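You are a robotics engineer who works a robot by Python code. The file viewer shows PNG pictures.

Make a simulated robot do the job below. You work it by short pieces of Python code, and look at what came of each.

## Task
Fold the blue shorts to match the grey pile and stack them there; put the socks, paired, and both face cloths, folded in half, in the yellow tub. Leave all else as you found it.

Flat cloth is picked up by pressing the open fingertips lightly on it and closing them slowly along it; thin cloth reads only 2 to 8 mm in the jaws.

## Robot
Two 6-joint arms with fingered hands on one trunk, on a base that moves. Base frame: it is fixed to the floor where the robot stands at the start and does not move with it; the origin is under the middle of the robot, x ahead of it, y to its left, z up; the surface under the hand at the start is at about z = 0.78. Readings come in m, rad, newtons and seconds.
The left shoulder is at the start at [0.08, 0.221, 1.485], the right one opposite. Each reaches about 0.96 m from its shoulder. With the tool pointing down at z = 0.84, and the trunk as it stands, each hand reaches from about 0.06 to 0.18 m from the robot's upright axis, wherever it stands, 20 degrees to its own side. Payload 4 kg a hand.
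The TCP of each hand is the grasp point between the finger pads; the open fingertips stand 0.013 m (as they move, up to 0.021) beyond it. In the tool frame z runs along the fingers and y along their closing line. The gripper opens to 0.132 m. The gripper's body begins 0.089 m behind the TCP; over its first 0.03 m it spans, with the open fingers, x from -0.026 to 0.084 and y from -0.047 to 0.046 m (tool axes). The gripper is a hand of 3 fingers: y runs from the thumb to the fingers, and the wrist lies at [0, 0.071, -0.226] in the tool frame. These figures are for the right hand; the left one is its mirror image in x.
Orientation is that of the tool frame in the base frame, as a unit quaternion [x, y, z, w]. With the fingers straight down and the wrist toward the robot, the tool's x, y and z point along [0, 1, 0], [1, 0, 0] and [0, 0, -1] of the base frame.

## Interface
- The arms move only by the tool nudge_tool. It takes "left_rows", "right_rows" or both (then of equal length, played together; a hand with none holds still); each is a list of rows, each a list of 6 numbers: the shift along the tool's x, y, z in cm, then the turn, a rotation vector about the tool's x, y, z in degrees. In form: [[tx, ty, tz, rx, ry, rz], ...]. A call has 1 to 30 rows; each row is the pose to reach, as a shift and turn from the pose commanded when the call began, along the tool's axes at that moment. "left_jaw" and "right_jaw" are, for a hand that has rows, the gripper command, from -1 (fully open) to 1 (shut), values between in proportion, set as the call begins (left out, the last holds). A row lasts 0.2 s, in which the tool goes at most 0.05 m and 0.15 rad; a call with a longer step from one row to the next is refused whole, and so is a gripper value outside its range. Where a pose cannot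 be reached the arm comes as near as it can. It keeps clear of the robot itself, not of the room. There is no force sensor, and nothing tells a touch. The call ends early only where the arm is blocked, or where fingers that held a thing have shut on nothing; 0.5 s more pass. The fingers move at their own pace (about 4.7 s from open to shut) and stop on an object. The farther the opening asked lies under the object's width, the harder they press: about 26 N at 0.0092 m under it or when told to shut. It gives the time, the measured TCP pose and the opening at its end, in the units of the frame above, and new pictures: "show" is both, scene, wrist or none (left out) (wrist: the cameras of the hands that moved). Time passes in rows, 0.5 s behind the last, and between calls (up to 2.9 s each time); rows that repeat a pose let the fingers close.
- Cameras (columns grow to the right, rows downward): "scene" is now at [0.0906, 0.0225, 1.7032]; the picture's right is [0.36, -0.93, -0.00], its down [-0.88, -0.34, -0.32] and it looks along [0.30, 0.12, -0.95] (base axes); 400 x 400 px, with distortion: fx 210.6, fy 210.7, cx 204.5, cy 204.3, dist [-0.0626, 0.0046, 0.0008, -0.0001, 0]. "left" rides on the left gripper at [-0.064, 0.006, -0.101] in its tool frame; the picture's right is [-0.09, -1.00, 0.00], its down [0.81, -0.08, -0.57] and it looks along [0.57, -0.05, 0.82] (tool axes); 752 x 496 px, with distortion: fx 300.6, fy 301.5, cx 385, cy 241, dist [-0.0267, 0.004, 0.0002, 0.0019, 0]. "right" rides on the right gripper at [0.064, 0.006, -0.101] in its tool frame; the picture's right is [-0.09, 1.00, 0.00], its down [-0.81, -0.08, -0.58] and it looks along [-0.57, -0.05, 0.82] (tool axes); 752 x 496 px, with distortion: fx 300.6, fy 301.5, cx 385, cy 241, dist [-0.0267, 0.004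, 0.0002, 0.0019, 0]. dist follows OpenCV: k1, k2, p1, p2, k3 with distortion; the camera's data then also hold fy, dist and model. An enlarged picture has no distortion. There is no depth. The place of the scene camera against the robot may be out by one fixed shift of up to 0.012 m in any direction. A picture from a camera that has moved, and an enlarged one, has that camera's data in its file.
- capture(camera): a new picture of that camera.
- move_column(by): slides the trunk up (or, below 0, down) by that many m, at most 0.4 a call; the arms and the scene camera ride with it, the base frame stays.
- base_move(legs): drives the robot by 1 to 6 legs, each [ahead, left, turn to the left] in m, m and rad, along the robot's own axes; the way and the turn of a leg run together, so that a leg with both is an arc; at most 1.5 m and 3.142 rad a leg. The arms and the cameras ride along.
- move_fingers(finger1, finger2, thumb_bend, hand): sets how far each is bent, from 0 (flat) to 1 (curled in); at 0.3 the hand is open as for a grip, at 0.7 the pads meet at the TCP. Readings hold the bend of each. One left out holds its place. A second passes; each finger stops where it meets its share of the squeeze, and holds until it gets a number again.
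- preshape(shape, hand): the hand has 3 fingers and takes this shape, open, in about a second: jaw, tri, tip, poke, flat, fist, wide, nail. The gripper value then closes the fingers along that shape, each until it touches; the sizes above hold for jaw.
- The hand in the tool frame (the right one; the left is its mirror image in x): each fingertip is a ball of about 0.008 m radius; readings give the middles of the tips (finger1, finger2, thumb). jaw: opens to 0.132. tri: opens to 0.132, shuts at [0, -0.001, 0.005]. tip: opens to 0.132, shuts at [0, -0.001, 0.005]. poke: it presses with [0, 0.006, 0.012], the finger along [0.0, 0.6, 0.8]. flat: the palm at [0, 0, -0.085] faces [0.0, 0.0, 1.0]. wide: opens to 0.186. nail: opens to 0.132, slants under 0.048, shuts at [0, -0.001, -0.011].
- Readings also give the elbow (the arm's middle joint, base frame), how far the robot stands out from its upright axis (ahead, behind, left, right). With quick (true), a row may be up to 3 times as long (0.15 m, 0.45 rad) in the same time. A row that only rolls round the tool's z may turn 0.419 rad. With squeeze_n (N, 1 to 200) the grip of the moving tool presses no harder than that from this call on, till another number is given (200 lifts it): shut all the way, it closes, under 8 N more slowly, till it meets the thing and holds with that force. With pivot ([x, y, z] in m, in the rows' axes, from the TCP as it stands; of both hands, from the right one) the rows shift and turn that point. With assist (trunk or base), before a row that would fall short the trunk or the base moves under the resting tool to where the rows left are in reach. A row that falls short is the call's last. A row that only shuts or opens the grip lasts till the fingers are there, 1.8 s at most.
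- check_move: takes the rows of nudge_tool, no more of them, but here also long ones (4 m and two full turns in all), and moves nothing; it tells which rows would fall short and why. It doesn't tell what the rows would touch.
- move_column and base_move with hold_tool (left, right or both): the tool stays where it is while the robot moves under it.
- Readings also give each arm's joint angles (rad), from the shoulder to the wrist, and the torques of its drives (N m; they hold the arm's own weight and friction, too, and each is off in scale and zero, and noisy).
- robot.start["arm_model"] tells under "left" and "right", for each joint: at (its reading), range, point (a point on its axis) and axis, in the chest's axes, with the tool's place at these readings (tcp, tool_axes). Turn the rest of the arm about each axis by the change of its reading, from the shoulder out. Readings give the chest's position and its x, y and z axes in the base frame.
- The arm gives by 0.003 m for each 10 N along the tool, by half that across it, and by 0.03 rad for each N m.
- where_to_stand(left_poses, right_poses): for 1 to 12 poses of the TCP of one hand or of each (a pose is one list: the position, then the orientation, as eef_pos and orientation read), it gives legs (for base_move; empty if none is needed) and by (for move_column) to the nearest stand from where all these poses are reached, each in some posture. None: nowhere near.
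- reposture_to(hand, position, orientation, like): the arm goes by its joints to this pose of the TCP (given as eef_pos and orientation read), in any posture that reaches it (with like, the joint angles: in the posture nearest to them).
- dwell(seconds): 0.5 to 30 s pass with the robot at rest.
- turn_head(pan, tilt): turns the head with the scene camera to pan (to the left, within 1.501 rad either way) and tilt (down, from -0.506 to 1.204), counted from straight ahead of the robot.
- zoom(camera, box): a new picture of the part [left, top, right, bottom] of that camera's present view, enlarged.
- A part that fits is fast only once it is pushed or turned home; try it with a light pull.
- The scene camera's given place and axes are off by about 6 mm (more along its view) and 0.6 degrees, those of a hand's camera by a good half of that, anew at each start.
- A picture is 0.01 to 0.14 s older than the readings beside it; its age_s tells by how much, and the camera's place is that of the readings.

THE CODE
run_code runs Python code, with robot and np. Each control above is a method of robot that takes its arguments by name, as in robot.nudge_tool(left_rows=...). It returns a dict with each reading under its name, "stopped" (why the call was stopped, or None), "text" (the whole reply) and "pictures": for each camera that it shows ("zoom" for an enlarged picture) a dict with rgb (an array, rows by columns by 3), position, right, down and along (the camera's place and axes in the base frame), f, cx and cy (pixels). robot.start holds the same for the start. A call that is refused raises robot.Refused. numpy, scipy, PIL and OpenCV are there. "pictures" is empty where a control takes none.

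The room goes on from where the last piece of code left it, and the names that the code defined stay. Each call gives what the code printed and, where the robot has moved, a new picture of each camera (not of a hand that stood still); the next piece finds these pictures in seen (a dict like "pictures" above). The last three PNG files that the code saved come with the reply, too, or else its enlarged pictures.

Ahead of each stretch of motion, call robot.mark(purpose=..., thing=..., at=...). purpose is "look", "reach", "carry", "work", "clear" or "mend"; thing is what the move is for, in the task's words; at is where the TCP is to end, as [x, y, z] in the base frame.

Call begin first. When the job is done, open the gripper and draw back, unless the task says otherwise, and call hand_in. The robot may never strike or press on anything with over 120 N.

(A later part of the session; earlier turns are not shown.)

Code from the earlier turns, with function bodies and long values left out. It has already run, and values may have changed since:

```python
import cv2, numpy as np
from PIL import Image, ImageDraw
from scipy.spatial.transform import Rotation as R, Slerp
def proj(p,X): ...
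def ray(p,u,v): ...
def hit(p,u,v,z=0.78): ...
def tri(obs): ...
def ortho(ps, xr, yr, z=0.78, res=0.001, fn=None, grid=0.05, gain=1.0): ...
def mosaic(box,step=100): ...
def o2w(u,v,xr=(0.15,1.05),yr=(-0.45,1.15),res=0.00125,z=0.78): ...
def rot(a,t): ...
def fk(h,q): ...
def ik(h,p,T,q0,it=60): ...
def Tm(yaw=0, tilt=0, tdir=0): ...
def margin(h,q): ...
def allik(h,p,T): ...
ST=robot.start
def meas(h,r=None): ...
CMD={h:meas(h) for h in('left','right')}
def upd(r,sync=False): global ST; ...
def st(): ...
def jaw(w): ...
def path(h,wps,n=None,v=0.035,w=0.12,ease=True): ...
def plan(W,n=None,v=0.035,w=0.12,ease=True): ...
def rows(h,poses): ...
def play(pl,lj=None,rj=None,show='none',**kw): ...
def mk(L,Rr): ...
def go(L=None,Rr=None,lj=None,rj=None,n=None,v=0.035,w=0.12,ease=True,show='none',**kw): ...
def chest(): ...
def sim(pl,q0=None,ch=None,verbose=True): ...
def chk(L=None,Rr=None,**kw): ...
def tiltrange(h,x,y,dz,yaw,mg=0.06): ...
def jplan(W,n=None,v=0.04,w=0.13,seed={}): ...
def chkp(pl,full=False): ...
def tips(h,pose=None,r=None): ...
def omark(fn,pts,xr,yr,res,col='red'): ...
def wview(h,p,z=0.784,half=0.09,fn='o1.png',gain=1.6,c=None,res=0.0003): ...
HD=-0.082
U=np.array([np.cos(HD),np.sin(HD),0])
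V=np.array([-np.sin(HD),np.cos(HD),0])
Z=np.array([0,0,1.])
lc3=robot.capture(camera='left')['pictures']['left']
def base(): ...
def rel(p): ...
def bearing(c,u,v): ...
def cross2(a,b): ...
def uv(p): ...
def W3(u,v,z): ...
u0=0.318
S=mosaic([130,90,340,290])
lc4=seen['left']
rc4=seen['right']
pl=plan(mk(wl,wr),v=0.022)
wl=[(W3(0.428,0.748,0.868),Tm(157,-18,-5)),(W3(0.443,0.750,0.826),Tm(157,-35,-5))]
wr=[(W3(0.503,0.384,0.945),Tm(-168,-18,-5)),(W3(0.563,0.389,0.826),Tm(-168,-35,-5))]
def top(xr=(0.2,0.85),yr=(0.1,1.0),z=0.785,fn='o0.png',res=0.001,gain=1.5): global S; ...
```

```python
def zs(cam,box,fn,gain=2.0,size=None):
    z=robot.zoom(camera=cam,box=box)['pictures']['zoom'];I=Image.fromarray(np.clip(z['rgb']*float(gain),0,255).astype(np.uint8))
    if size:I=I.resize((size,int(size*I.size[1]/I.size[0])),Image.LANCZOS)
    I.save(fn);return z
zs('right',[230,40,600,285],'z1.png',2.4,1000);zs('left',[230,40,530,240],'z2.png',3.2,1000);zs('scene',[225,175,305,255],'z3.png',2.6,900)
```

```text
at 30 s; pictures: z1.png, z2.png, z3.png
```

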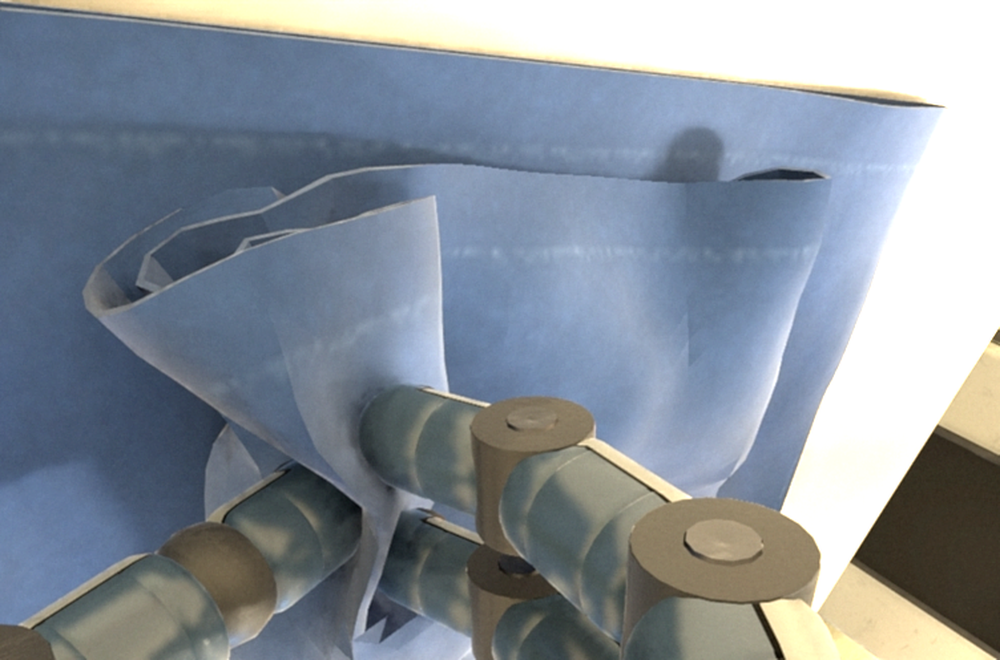

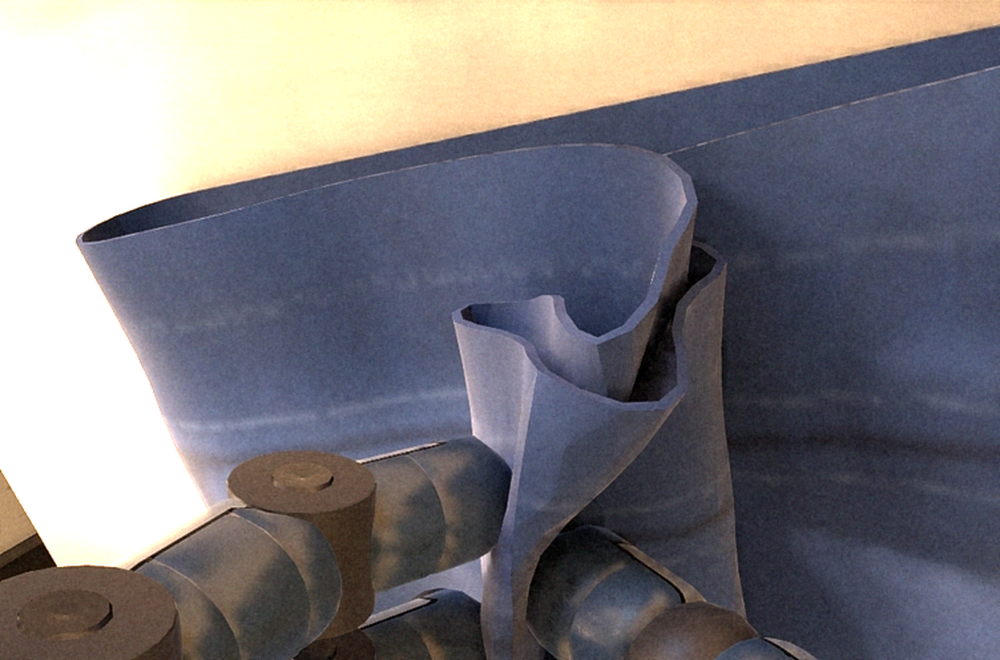

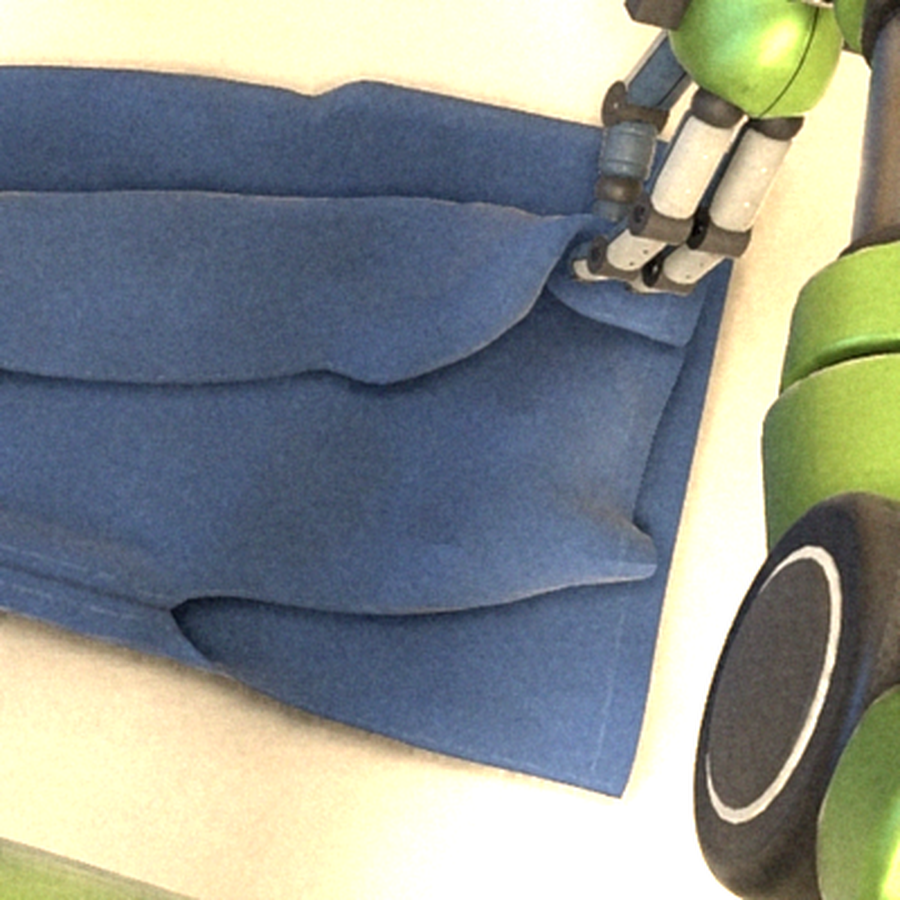

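```python
wl=[(W3(0.40,0.748,0.895),Tm(157,-15,-5)),(W3(0.30,0.748,0.940),Tm(157,0,-5))]
wr=[(W3(0.47,0.384,0.965),Tm(-168,-15,-5)),(W3(0.305,0.384,1.048),Tm(-168,0,-5))]
pl=plan(mk(wl,wr),v=0.028);chkp(pl)
robot.mark(purpose='mend',thing='blue shorts',at=list(wl[-1][0]))
play(pl);st()
_=top()
```

```text
left n 15 min margin 0.09 max err 0.0002 elbow z 1.11 max dq 0.10 q end [-0.13 -0.76  0.    2.38  0.15 -0.94  2.91]
right n 15 min margin 0.00 max err 0.0569 elbow z 1.11 max dq 0.21 q end [-0.17 -0.7   0.    2.57  0.08 -1.28  3.  ]
left zmin 0.831 zmax 0.940
right zmin 0.836 zmax 1.048
right hand would fall short: row 13, 14, 15 (row 13: joint 3, 6 at its end (1 is at the shoulder); short by 0.012 m and 0.017 rad; the last pose is in reach with the trunk moved by 0.05 m; with assist the robot looks for a place from which the rows are in reach)
left pos [0.379 0.719 0.936] err mm [18.8 -2.3 -4.4] rot [0.2 2.8 0.2] gap 0.0002 q [-0.12 -0.67  0.    2.34  0.15 -1.03  2.92] tq [-1.29, -2.23, 0.09, 4.84, -0.2, 0.45, -0.13]
right pos [0.378 0.354 1.035] err mm [ 42.1  -4.  -13.2] rot [0.1 3.3 0. ] gap 0.0009 q [-0.11 -0.51  0.    2.56  0.12 -1.42  2.99] tq [1.1, -1.47, -0.95, 7.06, 0.31, 0.56, -0.06]
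t 33.7 base [0.0887, 0.5619, -0.088] chest [0.0889, 0.5601, 1.4853]
at 36 s; pictures: scene, right, left, o0.png
```

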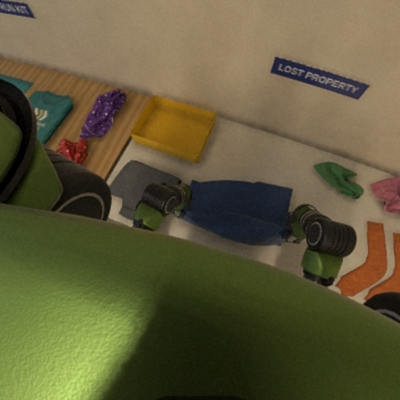

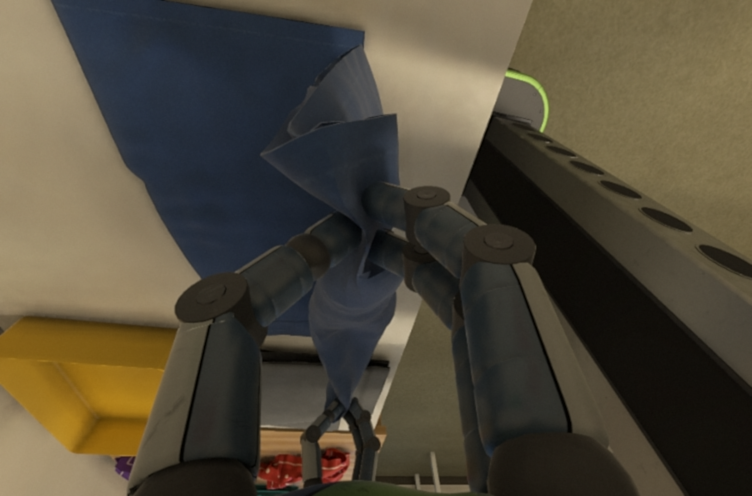

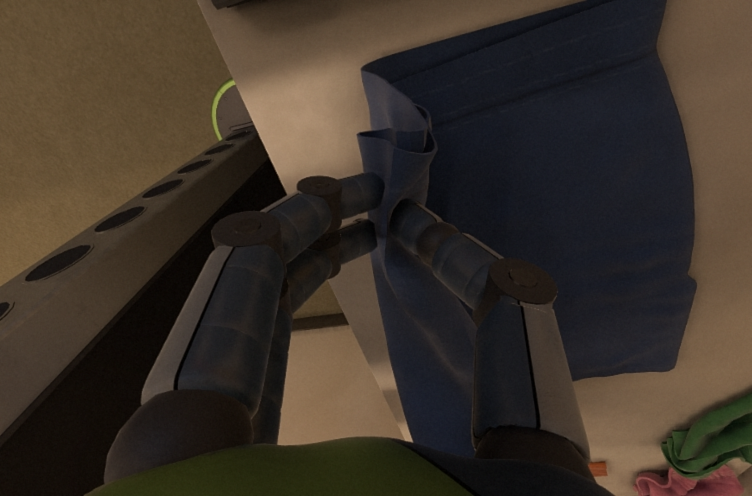

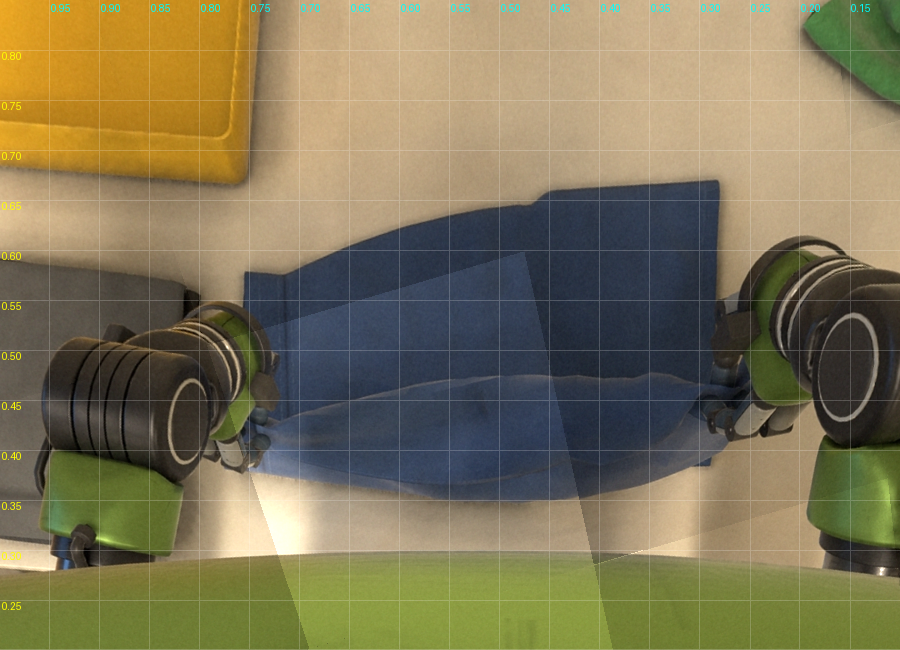

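```python
print(ST['text'][:500])
r=robot.check_move(left_rows=[[0]*6],right_rows=[[0]*6]);print(r['text'][:700]);print([k for k in r])
print(tips('left'),tips('right'))
for h in pl: print(h,pl[h][12][0],tips(h,pl[h][12]))
rc5=seen['right'];lc5=seen['left']
print(uv(hit(rc5,363,31,0.785)),uv(hit(rc5,358,45,0.81)),uv(hit(lc5,362,68,0.79)))
```

```text
time_s: 33.7
left_eef_pos: [0.3791, 0.7186, 0.9356]
left_orientation: [-0.553, 0.833, 0.015, -0.019]
left_finger_gap: 0.0002
left_shape: jaw
left_bend: [0.71, 0.7, 0.68]
left_fingertips: [[-0.0115, 0.0061, 0.0055], [0.012, 0.0067, 0.0057], [0.0002, -0.0126, 0.0045]]
left_joint angles: [-0.119, -0.67, 0.0, 2.34, 0.154, -1.033, 2.916]
left_joint torques: [-1.29, -2.23, 0.09, 4.84, -0.2, 0.45, -0.13]
left_elbow: [-0.013, 0.814, 1.168]
right_eef_pos: [0.3775, 0.3537, 1.0348]
right_orientation: [0.77
every row is in reach
left fingertips at the last pose, as now bent (base frame): [[0.378, 0.732, 0.931], [0.368, 0.71, 0.93], [0.39, 0.714, 0.931]]
right fingertips at the last pose, as now bent (base frame): [[0.377, 0.341, 1.03], [0.373, 0.364, 1.03], [0.39, 0.356, 1.031]]
['stopped', 'text', 'every row is in reach', 'left fingertips at the last pose, as now bent (base frame)', 'right fingertips at the last pose, as now bent (base frame)', 'pictures']
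[[0.378 0.732 0.93 ]
 [0.368 0.71  0.93 ]
 [0.39  0.714 0.931]] [[0.376 0.341 1.03 ]
 [0.373 0.366 1.029]
 [0.39  0.357 1.031]]
left [0.381 0.719 0.935] [[0.38  0.732 0.929]
 [0.37  0.711 0.929]
 [0.393 0.714 0.93 ]]
right [0.368 0.355 1.039] [[0.367 0.342 1.034]
 [0.363 0.367 1.034]
 [0.38  0.358 1.035]]
[0.367 0.324] [0.37  0.335] [0.306 0.793]
at 37 s; pictures: scene
```

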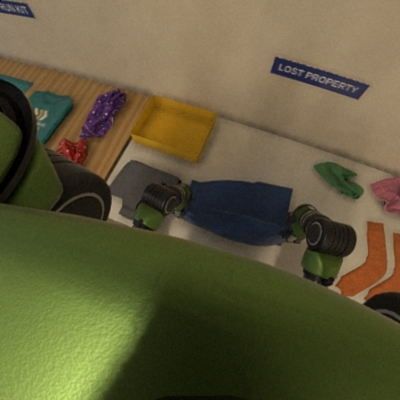

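```python
for h in CMD: CMD[h]=meas(h)
def play(pl,lj=None,rj=None,show='none',check=True,**kw):
    n=len(next(iter(pl.values())))
    for i in range(0,n,30):
        a={h+'_rows':rows(h,pl[h][i:i+30]) for h in pl}
        if check:
            c=robot.check_move(**a)
            if 'every row is in reach' not in c['text']:
                raise RuntimeError('NOT MOVED: '+'\n'.join(l for l in c['text'].split('\n') if 'fingertips' not in l))
        if lj is not None:a['left_jaw']=lj
        if rj is not None:a['right_jaw']=rj
        r=robot.nudge_tool(show=show,**a,**kw)
        for h in pl: CMD[h]=pl[h][min(i+29,n-1)]
        upd(r);bad=False
        for h in pl:
            p,T=meas(h)
            if np.linalg.norm(p-CMD[h][0])>0.012 or R.from_matrix(T@CMD[h][1].T).magnitude()>0.06: bad=True
        if bad: print('FELL SHORT');upd(r,True)
        if r['stopped'] or bad: print(r['text'][-500:]);break
    return r
wl=[(W3(0.336,0.748,0.915),Tm(157,-4,-5)),(W3(0.39,0.749,0.866),Tm(157,-10,-5)),(W3(0.443,0.750,0.826),Tm(157,-18,-5))]
wr=[(W3(0.375,0.384,1.0),Tm(-168,-4,-5)),(W3(0.47,0.385,0.905),Tm(-168,-10,-5)),(W3(0.563,0.386,0.826),Tm(-168,-18,-5))]
pl=plan(mk(wl,wr),v=0.022)
robot.mark(purpose='work',thing='blue shorts',at=list(wl[-1][0]))
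play(pl);st()
_=top()
```

```text
left pos [0.504 0.711 0.827] err mm [ 1.2 -0.1  0.5] rot [-0.2 -0.5  0.1] gap 0.0002 q [-0.04 -0.14  0.    1.69  0.2  -1.18  2.86] tq [0.11, 4.95, 0.78, 5.06, 0.05, 0.24, -0.2]
right pos [0.594 0.339 0.826] err mm [0.9 0.2 0.4] rot [ 0.  -0.4  0.1] gap 0.0009 q [-0.05  0.18  0.    1.32  0.19 -1.13  2.88] tq [1.02, 12.47, -0.48, 6.73, 0.27, 0.58, -0.18]
t 41.1 base [0.0887, 0.5619, -0.088] chest [0.0904, 0.5601, 1.4853]
at 42 s; pictures: scene, right, left, o0.png
```

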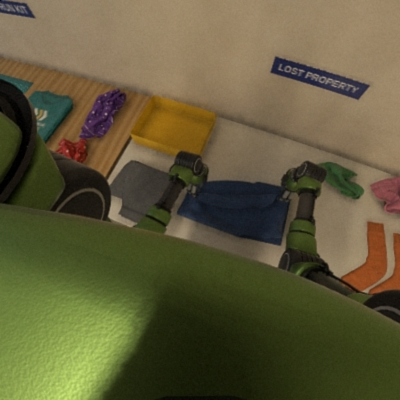

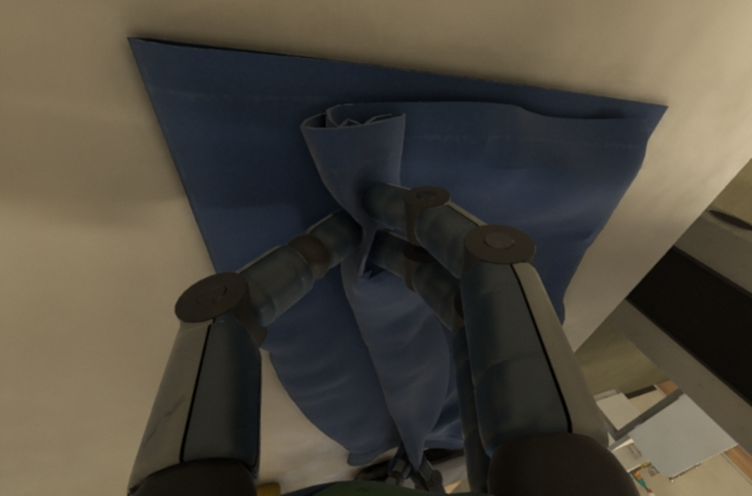

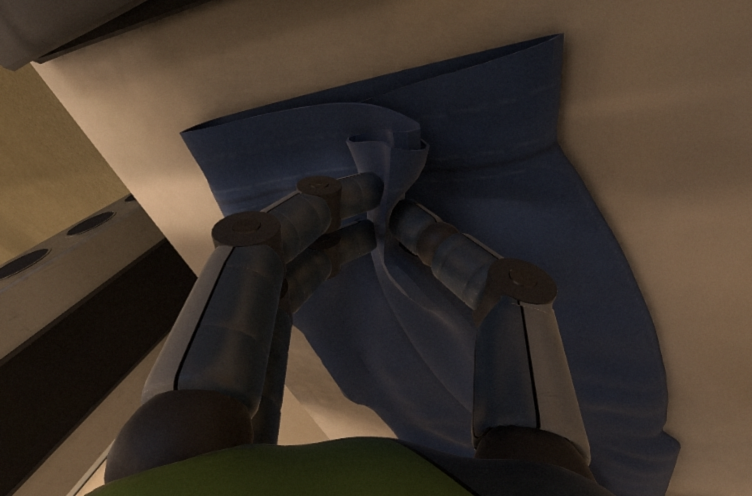

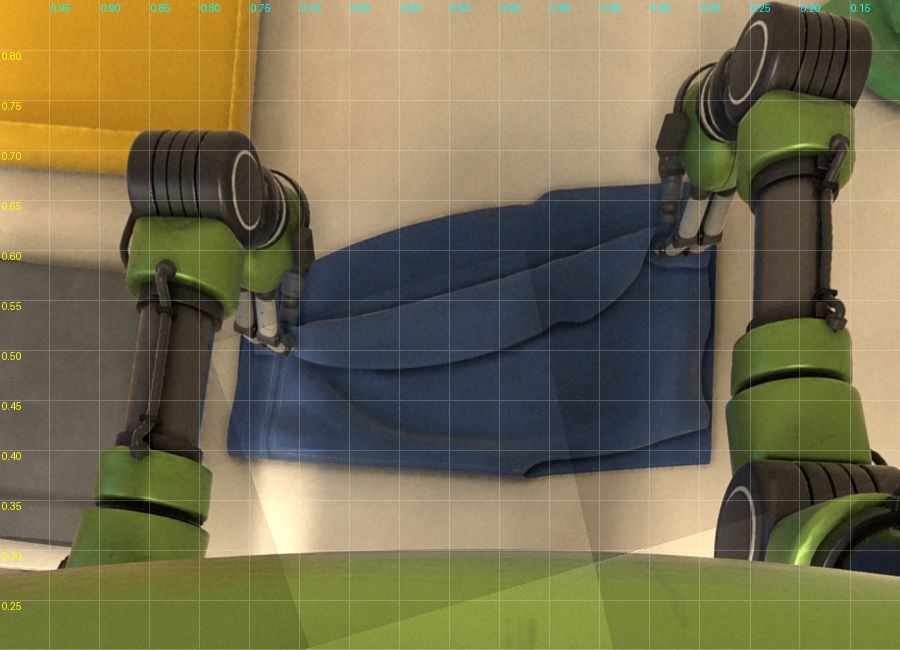

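```python
robot.mark(purpose='clear',thing='blue shorts',at=list(CMD['left'][0]+0.01*U))
go([(CMD['left'][0]+0.008*U,None)],[(CMD['right'][0]+0.008*U,None)],lj=jaw(0.05),rj=jaw(0.05),n=8);st()
_=top()
```

```text
left pos [0.512 0.71  0.826] err mm [ 1.1 -0.4  0.4] rot [-0.2 -0.4 -0. ] gap 0.0507 q [-0.04 -0.12  0.    1.67  0.2  -1.18  2.86] tq [-0.75, 4.96, 0.68, 4.68, -0.01, 0.17, -0.06]
right pos [0.601 0.338 0.826] err mm [ 0.5  0.1 -0.1] rot [ 0.  -0.4  0.1] gap 0.0509 q [-0.05  0.21  0.    1.29  0.19 -1.12  2.88] tq [1.06, 12.08, -1.17, 5.81, 0.27, 0.32, -0.09]
t 44.3 base [0.0887, 0.5619, -0.088] chest [0.0908, 0.56, 1.4853]
at 44 s; pictures: scene, right, left, o0.png
```

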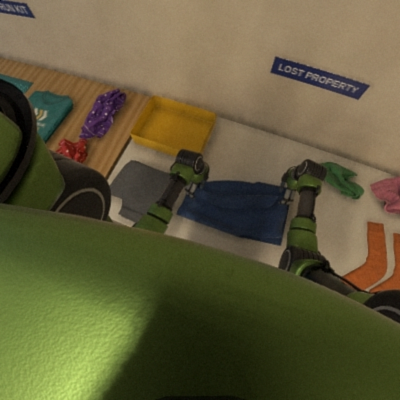

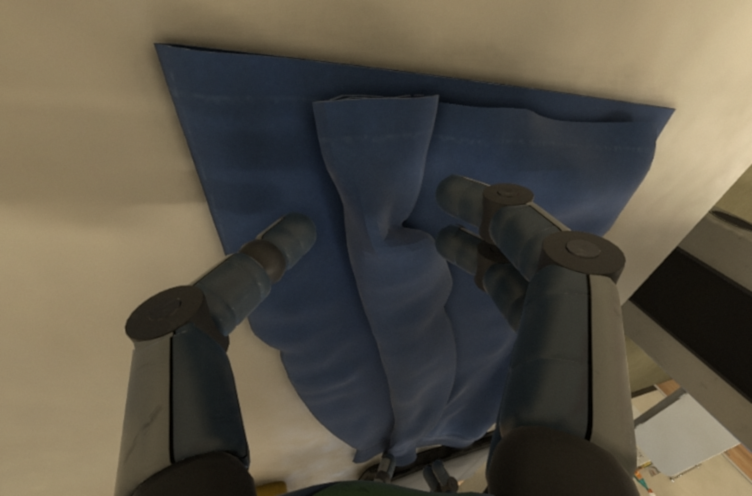

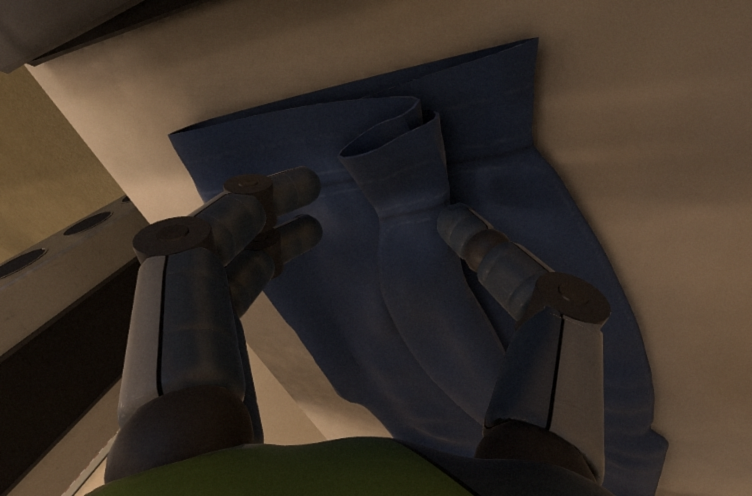

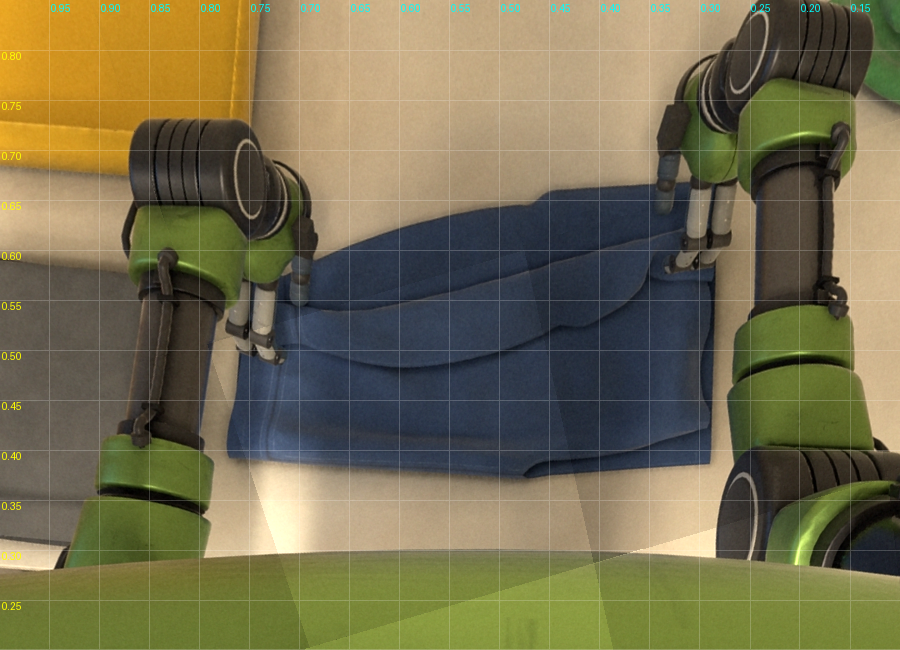

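```python
def tcp_for(h,T,tip_pt,w,which='fingers'):
    y=w/2+0.008
    o={'fingers':np.array([0,y,0.005]),'thumb':np.array([0,-y,0.004]),'mid':np.array([0,0,0.005])}[which]
    return np.asarray(tip_pt)-T@o
print([uv(t) for t in tips('left')],[uv(t) for t in tips('right')])
TLs=Tm(160,8,-5);TRs=Tm(-170,8,-5);w=0.066;zc=0.7995
wl=[(tcp_for('left',TLs,W3(0.412,0.748,zc),w),TLs)];wr=[(tcp_for('right',TRs,W3(0.525,0.392,zc),w),TRs)]
wl2=[(tcp_for('left',TLs,W3(0.50,0.748,zc),w),TLs),(tcp_for('left',TLs,W3(0.525,0.742,zc+0.012),w),TLs)]
wr2=[(tcp_for('right',TRs,W3(0.625,0.392,zc),w),TRs),(tcp_for('right',TRs,W3(0.65,0.392,zc+0.012),w),TRs)]
pl=plan(mk(wl+wl2,wr+wr2),v=0.012,w=0.09);chkp(pl)
robot.mark(purpose='work',thing='blue shorts',at=list(wl2[-1][0]))
play(pl,lj=jaw(w),rj=jaw(w));st()
_=top()
```

```text
[array([0.425, 0.771]), array([0.418, 0.749]), array([0.482, 0.739])] [array([0.543, 0.365]), array([0.536, 0.388]), array([0.601, 0.396])]
left n 18 min margin 0.10 max err 0.0002 elbow z 1.11 max dq 0.12 q end [-0.1  -0.07  0.    1.54  0.16 -0.64  2.88]
right n 18 min margin 0.09 max err 0.0002 elbow z 1.11 max dq 0.11 q end [-0.09  0.29  0.    1.09  0.19 -0.56  2.84]
left zmin 0.810 zmax 0.824
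right zmin 0.810 zmax 0.824

left pos [0.622 0.682 0.822] err mm [ 0.6 -0.2  0.4] rot [-0.1 -0.2 -0.3] gap 0.0657 q [-0.1  -0.09  0.    1.56  0.16 -0.65  2.88] tq [-0.57, 6.63, 0.38, 4.94, -0.04, 0.38, -0.17]
right pos [0.72  0.344 0.822] err mm [ 0.8 -1.  -0.3] rot [ 0.2  0.  -0.1] gap 0.0657 q [-0.08  0.28  0.    1.12  0.19 -0.57  2.84] tq [0.84, 13.64, -1.89, 6.98, 0.27, 0.78, -0.15]
t 48.5 base [0.0887, 0.5619, -0.088] chest [0.0912, 0.56, 1.4853]
at 49 s; pictures: scene, right, left, o0.png
```

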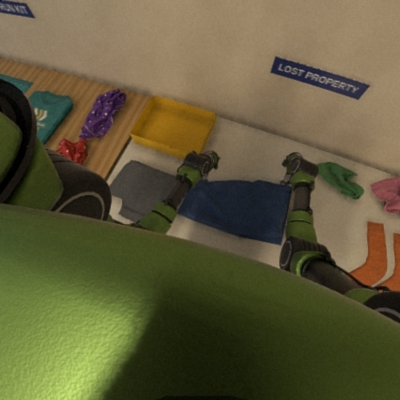

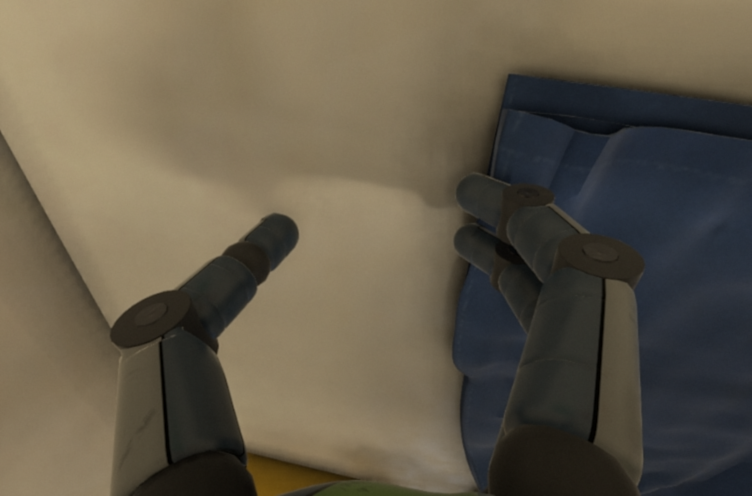

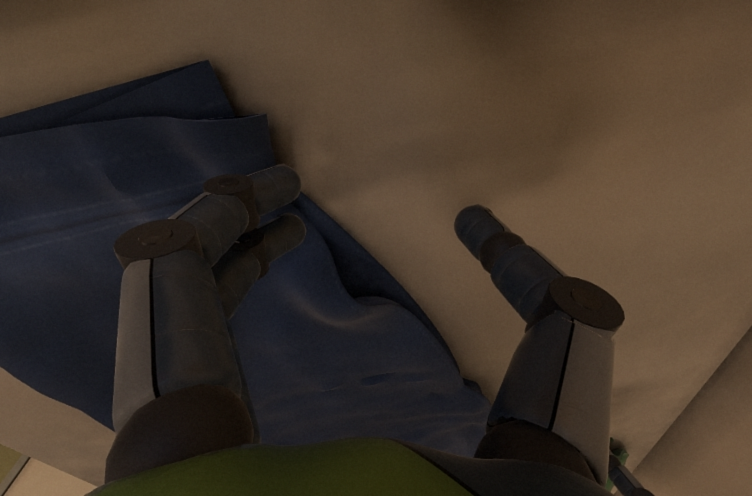

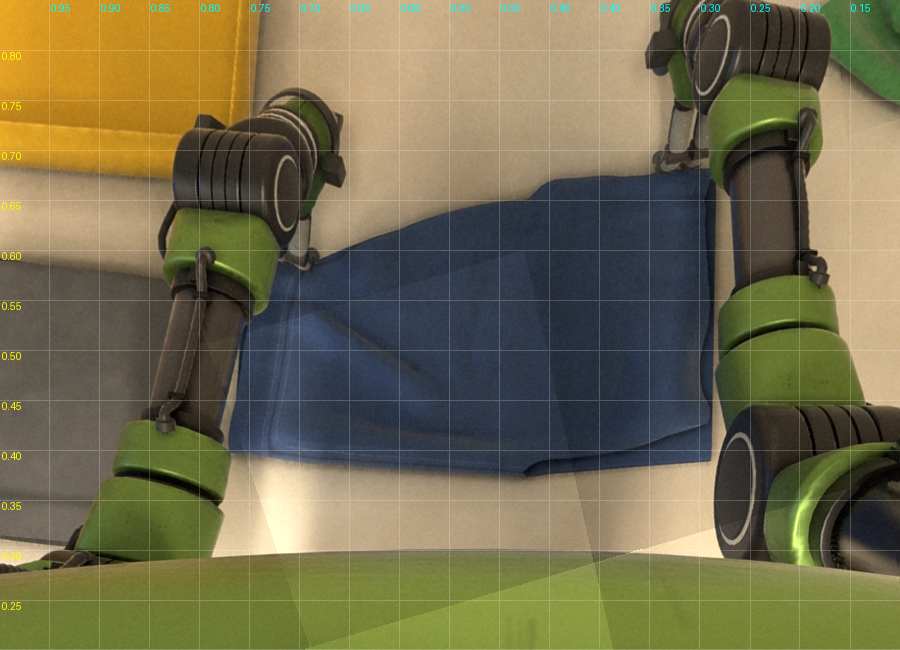

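```python
def segd(a,b,c,d):
    t=np.linspace(0,1,15)[:,None];A=a+t*(b-a);B=c+t*(d-c);return np.linalg.norm(A[:,None]-B[None],axis=2).min()
def chain(h,q):
    p,T,pts,_=fk(h,q);return [pts[1],pts[2],pts[4],pts[5],p]
def armsep(ql,qr):
    a=chain('left',ql);b=chain('right',qr)
    return min(segd(a[i],a[i+1],b[j],b[j+1]) for i in(1,2,3) for j in(1,2,3))
def solve_at(bu,bv,hd,H,h,p,T,seed):
    C=rot([0,0,1],HD+np.radians(hd));c=bu*U+bv*V+[0,0,H]
    return ik(h,C.T@(np.array(p)-c),C.T@T,np.array(seed,float),80)
sl=[0,0,0,1.5,0.6,-1.3,1.5];sr=[0,0,0,1.5,-0.6,-1.3,-1.5]
for bu,bv,hd in[(0.042,0.567,0),(0.042,0.567,-20),(0.0,0.70,0),(0.0,0.70,-15),(0.0,0.70,-30),(-0.03,0.75,-15),(-0.03,0.75,-30),(0.04,0.72,-25)]:
    s=''
    for z in(0.795,1.07):
        ql,el=solve_at(bu,bv,hd,1.485,'left',W3(0.576,0.528,z),Tm(80),sl);qr,er=solve_at(bu,bv,hd,1.485,'right',W3(0.363,0.528,z),Tm(85),sr)
        s+=' | e %.3f %.3f m %.2f %.2f q4 %.2f sep %.3f'%(el,er,margin('left',ql),margin('right',qr),ql[3],armsep(ql,qr))
    print(bu,bv,hd,s)
```

```text
0.042 0.567 0  | e 0.000 0.000 m 0.82 0.08 q4 0.85 sep 0.116 | e 0.000 0.249 m 0.21 0.00 q4 1.67 sep 0.070
0.042 0.567 -20  | e 0.000 0.000 m 0.75 0.17 q4 1.24 sep 0.098 | e 0.000 0.191 m 0.13 0.00 q4 1.96 sep 0.084
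0.0 0.7 0  | e 0.049 0.000 m 0.05 0.30 q4 0.08 sep 0.167 | e 0.000 0.128 m 0.46 0.00 q4 1.23 sep 0.123
0.0 0.7 -15  | e 0.000 0.000 m 0.47 0.32 q4 0.51 sep 0.154 | e 0.000 0.110 m 0.36 0.00 q4 1.52 sep 0.134
0.0 0.7 -30  | e 0.000 0.000 m 0.93 0.39 q4 0.98 sep 0.134 | e 0.000 0.081 m 0.28 0.00 q4 1.76 sep 0.139
-0.03 0.75 -15  | e 0.042 0.000 m 0.00 0.42 q4 0.03 sep 0.173 | e 0.000 0.068 m 0.47 0.00 q4 1.27 sep 0.133
-0.03 0.75 -30  | e 0.000 0.000 m 0.56 0.48 q4 0.60 sep 0.153 | e 0.000 0.044 m 0.37 0.00 q4 1.55 sep 0.140
0.04 0.72 -25  | e 0.000 0.000 m 0.95 0.36 q4 0.99 sep 0.146 | e 0.000 0.097 m 0.32 0.00 q4 1.76 sep 0.151
at 49 s; pictures: none, as the robot has not moved
```

```python
def to_now(p,T,bu,bv,hd):
    # pose that the hand must have now so that it rides to (p,T) when the base goes to (bu,bv,hd)
    b,B=base();B1=rot([0,0,1],HD+np.radians(hd));b1=bu*U+bv*V;M=B@B1.T
    return b+M@(np.asarray(p)-b1),M@T
def legs_to(bu,bv,hd):
    b,B=base();d=B.T@(bu*U+bv*V-b);da=HD+np.radians(hd)-ST['robot x, y, heading'][2]
    # a leg with both way and turn is an arc
    if abs(da)>1e-4:
        A=np.array([[np.sin(da),-(1-np.cos(da))],[1-np.cos(da),np.sin(da)]])/da;d=np.linalg.solve(A,d[:2])
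    return [[float(d[0]),float(d[1]),float(da)]]
B1=(0.02,0.70,-18)
hl=to_now(W3(0.576,0.528,0.89),Tm(80),*B1);hr=to_now(W3(0.363,0.528,0.89),Tm(85),*B1)
print(hl[0],hr[0],legs_to(*B1))
midr=(CMD['right'][0]+[-0.08,-0.04,0.10],Tm(-140,10))
pl=jplan({'left':[(CMD['left'][0]+[0,0,0.08],Tm(150,8)),hl],'right':[midr,(W3(0.50,0.33,0.96),Tm(-5,35)),hr]},w=0.15,seed={})
chkp(pl)
for h in pl: print(h,len(pl[h]),np.array([np.r_[uv(p),p[2]] for p,T in pl[h]])[::3].round(2).tolist())
```

```text
[0.669 0.519 0.89 ] [0.462 0.471 0.89 ] [[-0.043418853058593145, 0.12796466071810383, -0.3081592653589793]]
left n 35 min margin 0.13 max err 0.0002 elbow z 1.11 max dq 0.04 q end [-0.29  0.36  0.    1.23  0.63 -1.27  1.98]
right n 35 min margin 0.01 max err 0.0001 elbow z 1.11 max dq 0.18 q end [-0.69 -0.05  0.    1.75 -0.69 -1.92 -1.35]
left zmin 0.826 zmax 0.905
right zmin 0.834 zmax 0.960
right hand would fall short: row 23, 24, 25, 26, 27, 28, 29, 30 (row 23: joint 6 at its end (1 is at the shoulder); short by 0.006 m and 2.932 rad; another posture of the arm reaches the last pose; with assist the robot looks for a place from which the rows are in reach)
left 35 [[0.56, 0.73, 0.83], [0.57, 0.73, 0.86], [0.57, 0.73, 0.89], [0.56, 0.73, 0.9], [0.56, 0.72, 0.9], [0.56, 0.71, 0.9], [0.57, 0.7, 0.9], [0.58, 0.68, 0.9], [0.59, 0.66, 0.9], [0.61, 0.63, 0.9], [0.62, 0.6, 0.9], [0.62, 0.58, 0.89]]
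right 35 [[0.68, 0.4, 0.83], [0.63, 0.36, 0.91], [0.59, 0.35, 0.93], [0.57, 0.33, 0.94], [0.55, 0.32, 0.95], [0.53, 0.32, 0.96], [0.51, 0.33, 0.96], [0.5, 0.33, 0.96], [0.49, 0.37, 0.94], [0.47, 0.42, 0.92], [0.45, 0.47, 0.9], [0.42, 0.5, 0.89]]
at 49 s; pictures: scene
```

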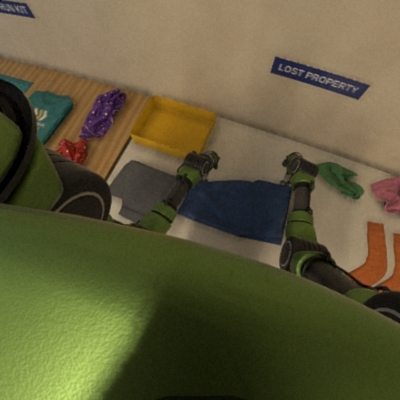

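```python
hl=to_now(W3(0.576,0.528,0.88),Tm(80),*B1);hr=to_now(W3(0.363,0.528,0.88),Tm(85),*B1)
pl=jplan({'left':[(CMD['left'][0]+[0,0,0.07],Tm(150,8)),hl],'right':[midr,(W3(0.50,0.33,0.95),Tm(-5,35)),hr]},w=0.145)
sim(pl)
n=len(pl['left']);k=n//2
robot.mark(purpose='reach',thing='blue shorts',at=list(W3(0.576,0.528,0.88)))
play({h:pl[h][:k] for h in pl},lj=jaw(0.05),rj=jaw(0.05));play({h:pl[h][k:] for h in pl});st()
r=upd(robot.base_move(legs=legs_to(*B1)),True);st();print(uv(base()[0]),np.degrees(ST['robot x, y, heading'][2]-HD),uv(CMD['left'][0]),uv(CMD['right'][0]))
_=top(yr=(0.2,1.2))
```

```text
left n 36 min margin 0.13 max err 0.0002 elbow z 1.11 max dq 0.04 q end [-0.29  0.36  0.    1.19  0.64 -1.24  1.96]
right n 36 min margin 0.04 max err 0.0001 elbow z 1.11 max dq 0.18 q end [-0.69 -0.05  0.    1.72 -0.68 -1.89 -1.33]
left pos [0.669 0.518 0.881] err mm [ 0.2 -1.   1. ] rot [-0.1 -0.2  0. ] gap 0.05 q [-0.29  0.35  0.    1.22  0.63 -1.25  1.97] tq [-0.76, 11.82, 0.83, 5.52, 0.34, 0.22, -0.15]
right pos [0.462 0.471 0.881] err mm [ 0.7 -0.6  0.7] rot [ 0.1  0.1 -0. ] gap 0.0496 q [-0.69 -0.06  0.    1.73 -0.68 -1.9  -1.34] tq [1.26, 6.0, -0.54, 6.76, -0.1, 0.06, -0.13]
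t 57.6 base [0.0887, 0.5619, -0.088] chest [0.0909, 0.56, 1.4853]
left pos [0.618 0.48  0.881] err mm [0. 0. 0.] rot [0. 0. 0.] gap 0.05 q [-0.29  0.35  0.    1.22  0.63 -1.25  1.97] tq [-0.38, 11.48, 0.69, 5.4, 0.3, 0.16, -0.06]
right pos [0.406 0.497 0.88 ] err mm [0. 0. 0.] rot [0. 0. 0.] gap 0.0496 q [-0.69 -0.06  0.    1.73 -0.68 -1.9  -1.34] tq [0.34, 6.44, -0.33, 6.8, -0.22, 0.0, -0.06]
t 59.9 base [0.0759, 0.6934, -0.391] chest [0.0786, 0.6941, 1.4853]
[0.019 0.697] -17.704395869542438 [0.576 0.529] [0.364 0.529]
at 60 s; pictures: scene, right, left, o0.png
```

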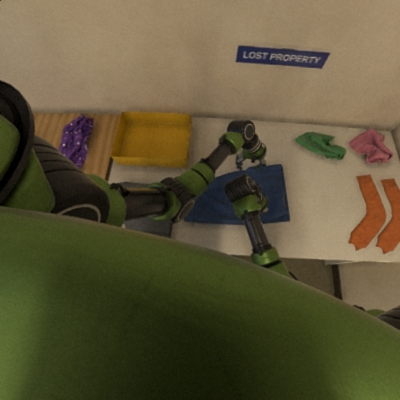

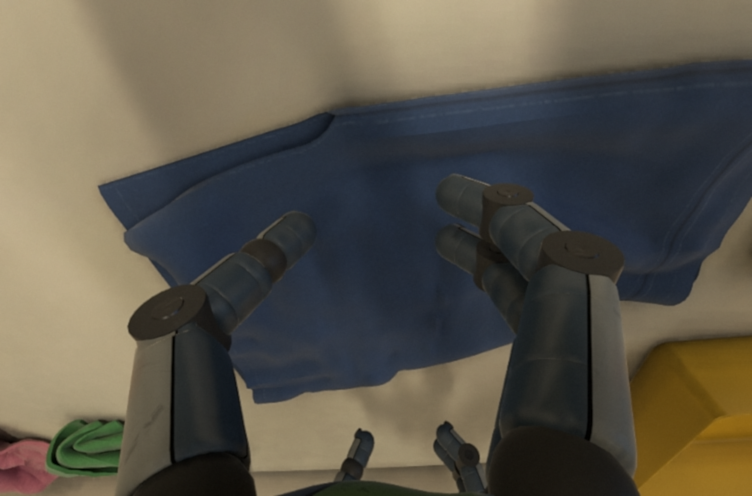

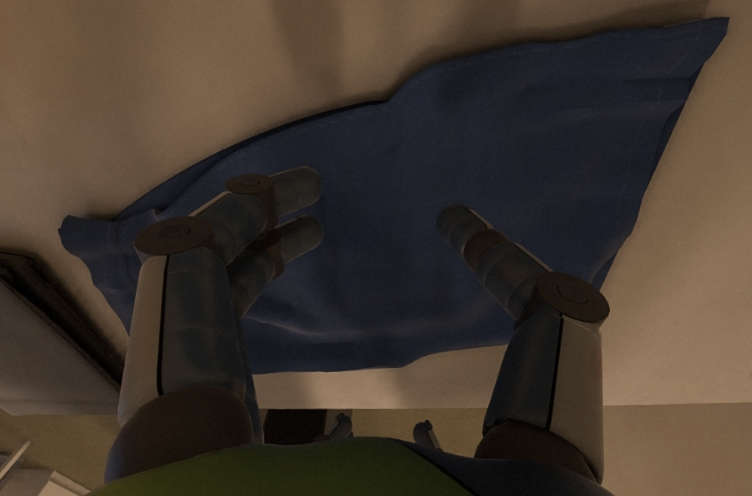

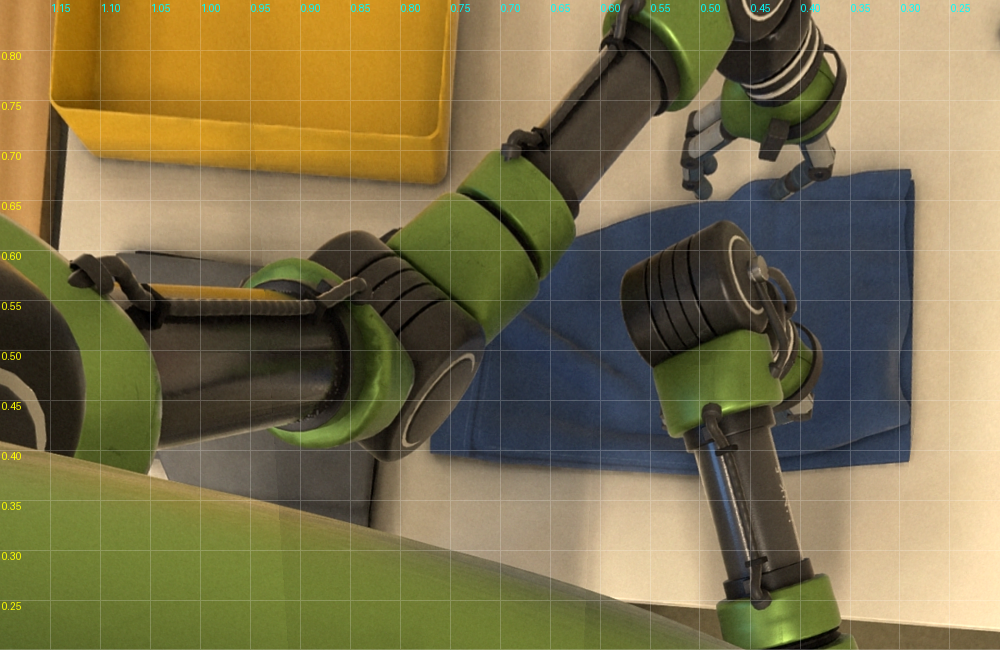

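```python
wview('left',seen['left'],z=0.788,half=0.12,gain=2.6,res=0.0004);wview('right',seen['right'],z=0.788,half=0.12,fn='o2.png',res=0.0004,gain=1.8)
lc6=seen['left'];rc6=seen['right']
print(uv(hit(lc6,728,17,0.79)),uv(hit(lc6,62,222,0.79)),uv(hit(rc6,99,186,0.785)),uv(hit(rc6,333,114,0.788)))
```

```text
[0.651 0.35 ] [0.525 0.776] [0.369 0.321] [0.339 0.5  ]
at 60 s; pictures: o1.png, o2.png
```

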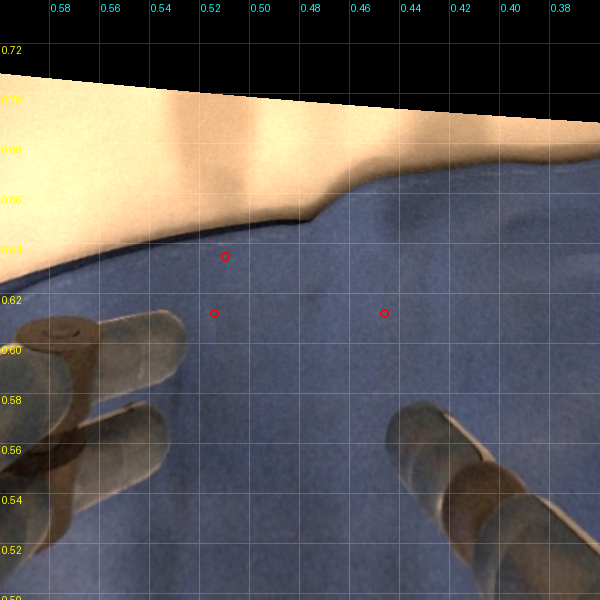

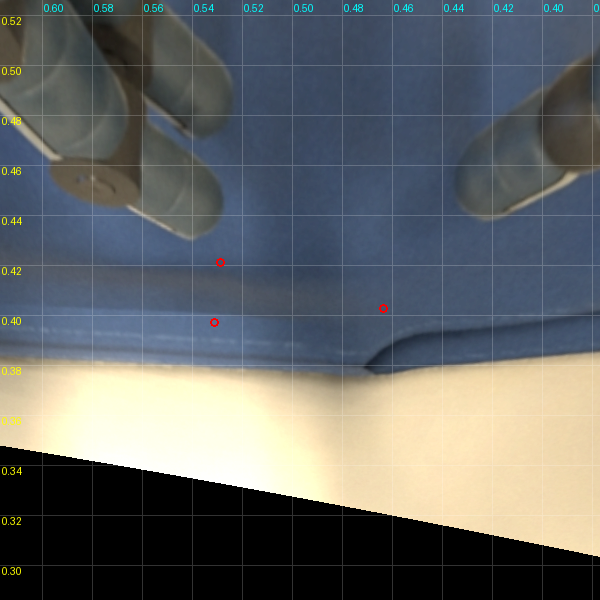

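```python
gL=W3(0.574,0.529,0.7955);gR=W3(0.368,0.530,0.795);TL=Tm(82);TR=Tm(85)
robot.mark(purpose='reach',thing='blue shorts',at=list(gL))
go([(gL+0.015*Z,TL),(gL,TL)],[(gR+0.015*Z,TR),(gR,TR)],lj=jaw(0.056),rj=jaw(0.056),v=0.014);st()
play({'left':[(gL,TL)]*2,'right':[(gR,TR)]*2},lj=1,rj=1);st()
print(ST['left_fingertips'],ST['right_fingertips'])
```

```text
left pos [0.616 0.481 0.798] err mm [0.2 0.4 2.5] rot [ 0.   0.2 -0.3] gap 0.0557 q [-0.29  0.42  0.    0.86  0.71 -1.    1.8 ] tq [-0.45, 11.22, 0.4, 2.94, 0.16, 0.04, -0.11]
right pos [0.41  0.498 0.797] err mm [-0.2  0.4  2.2] rot [ 0.3 -0.  -0. ] gap 0.0555 q [-0.69 -0.02  0.    1.44 -0.64 -1.7  -1.18] tq [1.2, 5.79, -0.39, 3.95, 0.16, 0.19, -0.03]
t 62.1 base [0.0759, 0.6934, -0.391] chest [0.0775, 0.6953, 1.4855]
left pos [0.616 0.48  0.797] err mm [0.2 0.3 2. ] rot [ 0.   0.2 -0.3] gap 0.0072 q [-0.29  0.42  0.    0.86  0.71 -1.    1.8 ] tq [-0.3, 10.59, 0.21, 3.45, -0.06, 0.15, -0.15]
right pos [0.411 0.499 0.797] err mm [1.  0.6 2.1] rot [-0.  -0.1  0.1] gap 0.0093 q [-0.69 -0.01  0.    1.44 -0.65 -1.7  -1.18] tq [0.64, 3.58, -0.68, 4.29, -0.05, -0.15, -0.06]
t 65.4 base [0.0759, 0.6933, -0.393] chest [0.0778, 0.6952, 1.4853]
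[[-0.0119, 0.0101, 0.0055], [0.0127, 0.01, 0.0052], [0.0004, -0.0107, 0.0035]] [[0.0117, 0.0114, 0.0038], [-0.0119, 0.0109, 0.0045], [0.0001, -0.0104, 0.0037]]
at 65 s; pictures: scene, right, left
```

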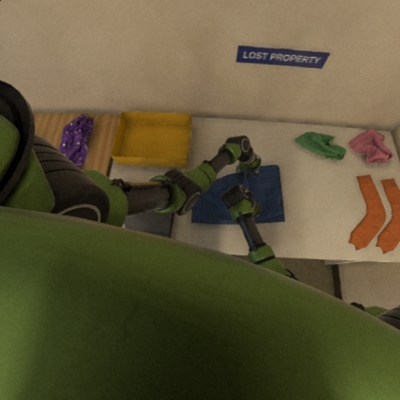

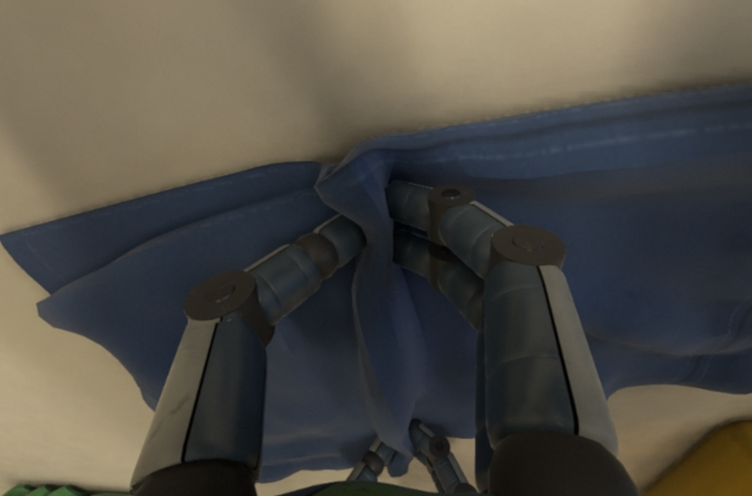

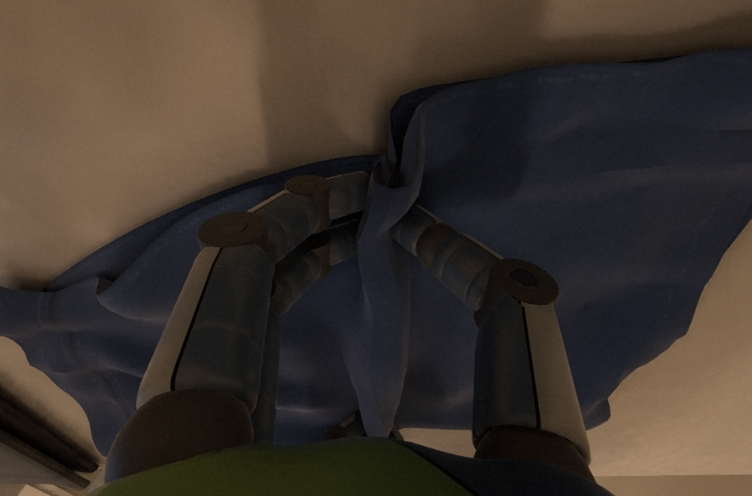

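```python
robot.mark(purpose='carry',thing='blue shorts',at=list(W3(0.46,1.09,0.83)))
r=upd(robot.move_column(by=0.10),True);st()
```

```text
left pos [0.616 0.481 0.895] err mm [0. 0. 0.] rot [0. 0. 0.] gap 0.007 q [-0.3   0.42  0.    0.86  0.71 -1.    1.8 ] tq [-0.16, 12.96, 1.01, 5.0, 0.16, 0.17, -0.27]
right pos [0.411 0.498 0.895] err mm [0. 0. 0.] rot [0. 0. 0.] gap 0.0091 q [-0.69 -0.01  0.    1.44 -0.65 -1.7  -1.18] tq [0.54, 6.12, -0.27, 6.33, -0.19, -0.31, -0.18]
t 67.3 base [0.0759, 0.6934, -0.391] chest [0.0795, 0.6944, 1.5849]
at 67 s; pictures: scene, right, left
```

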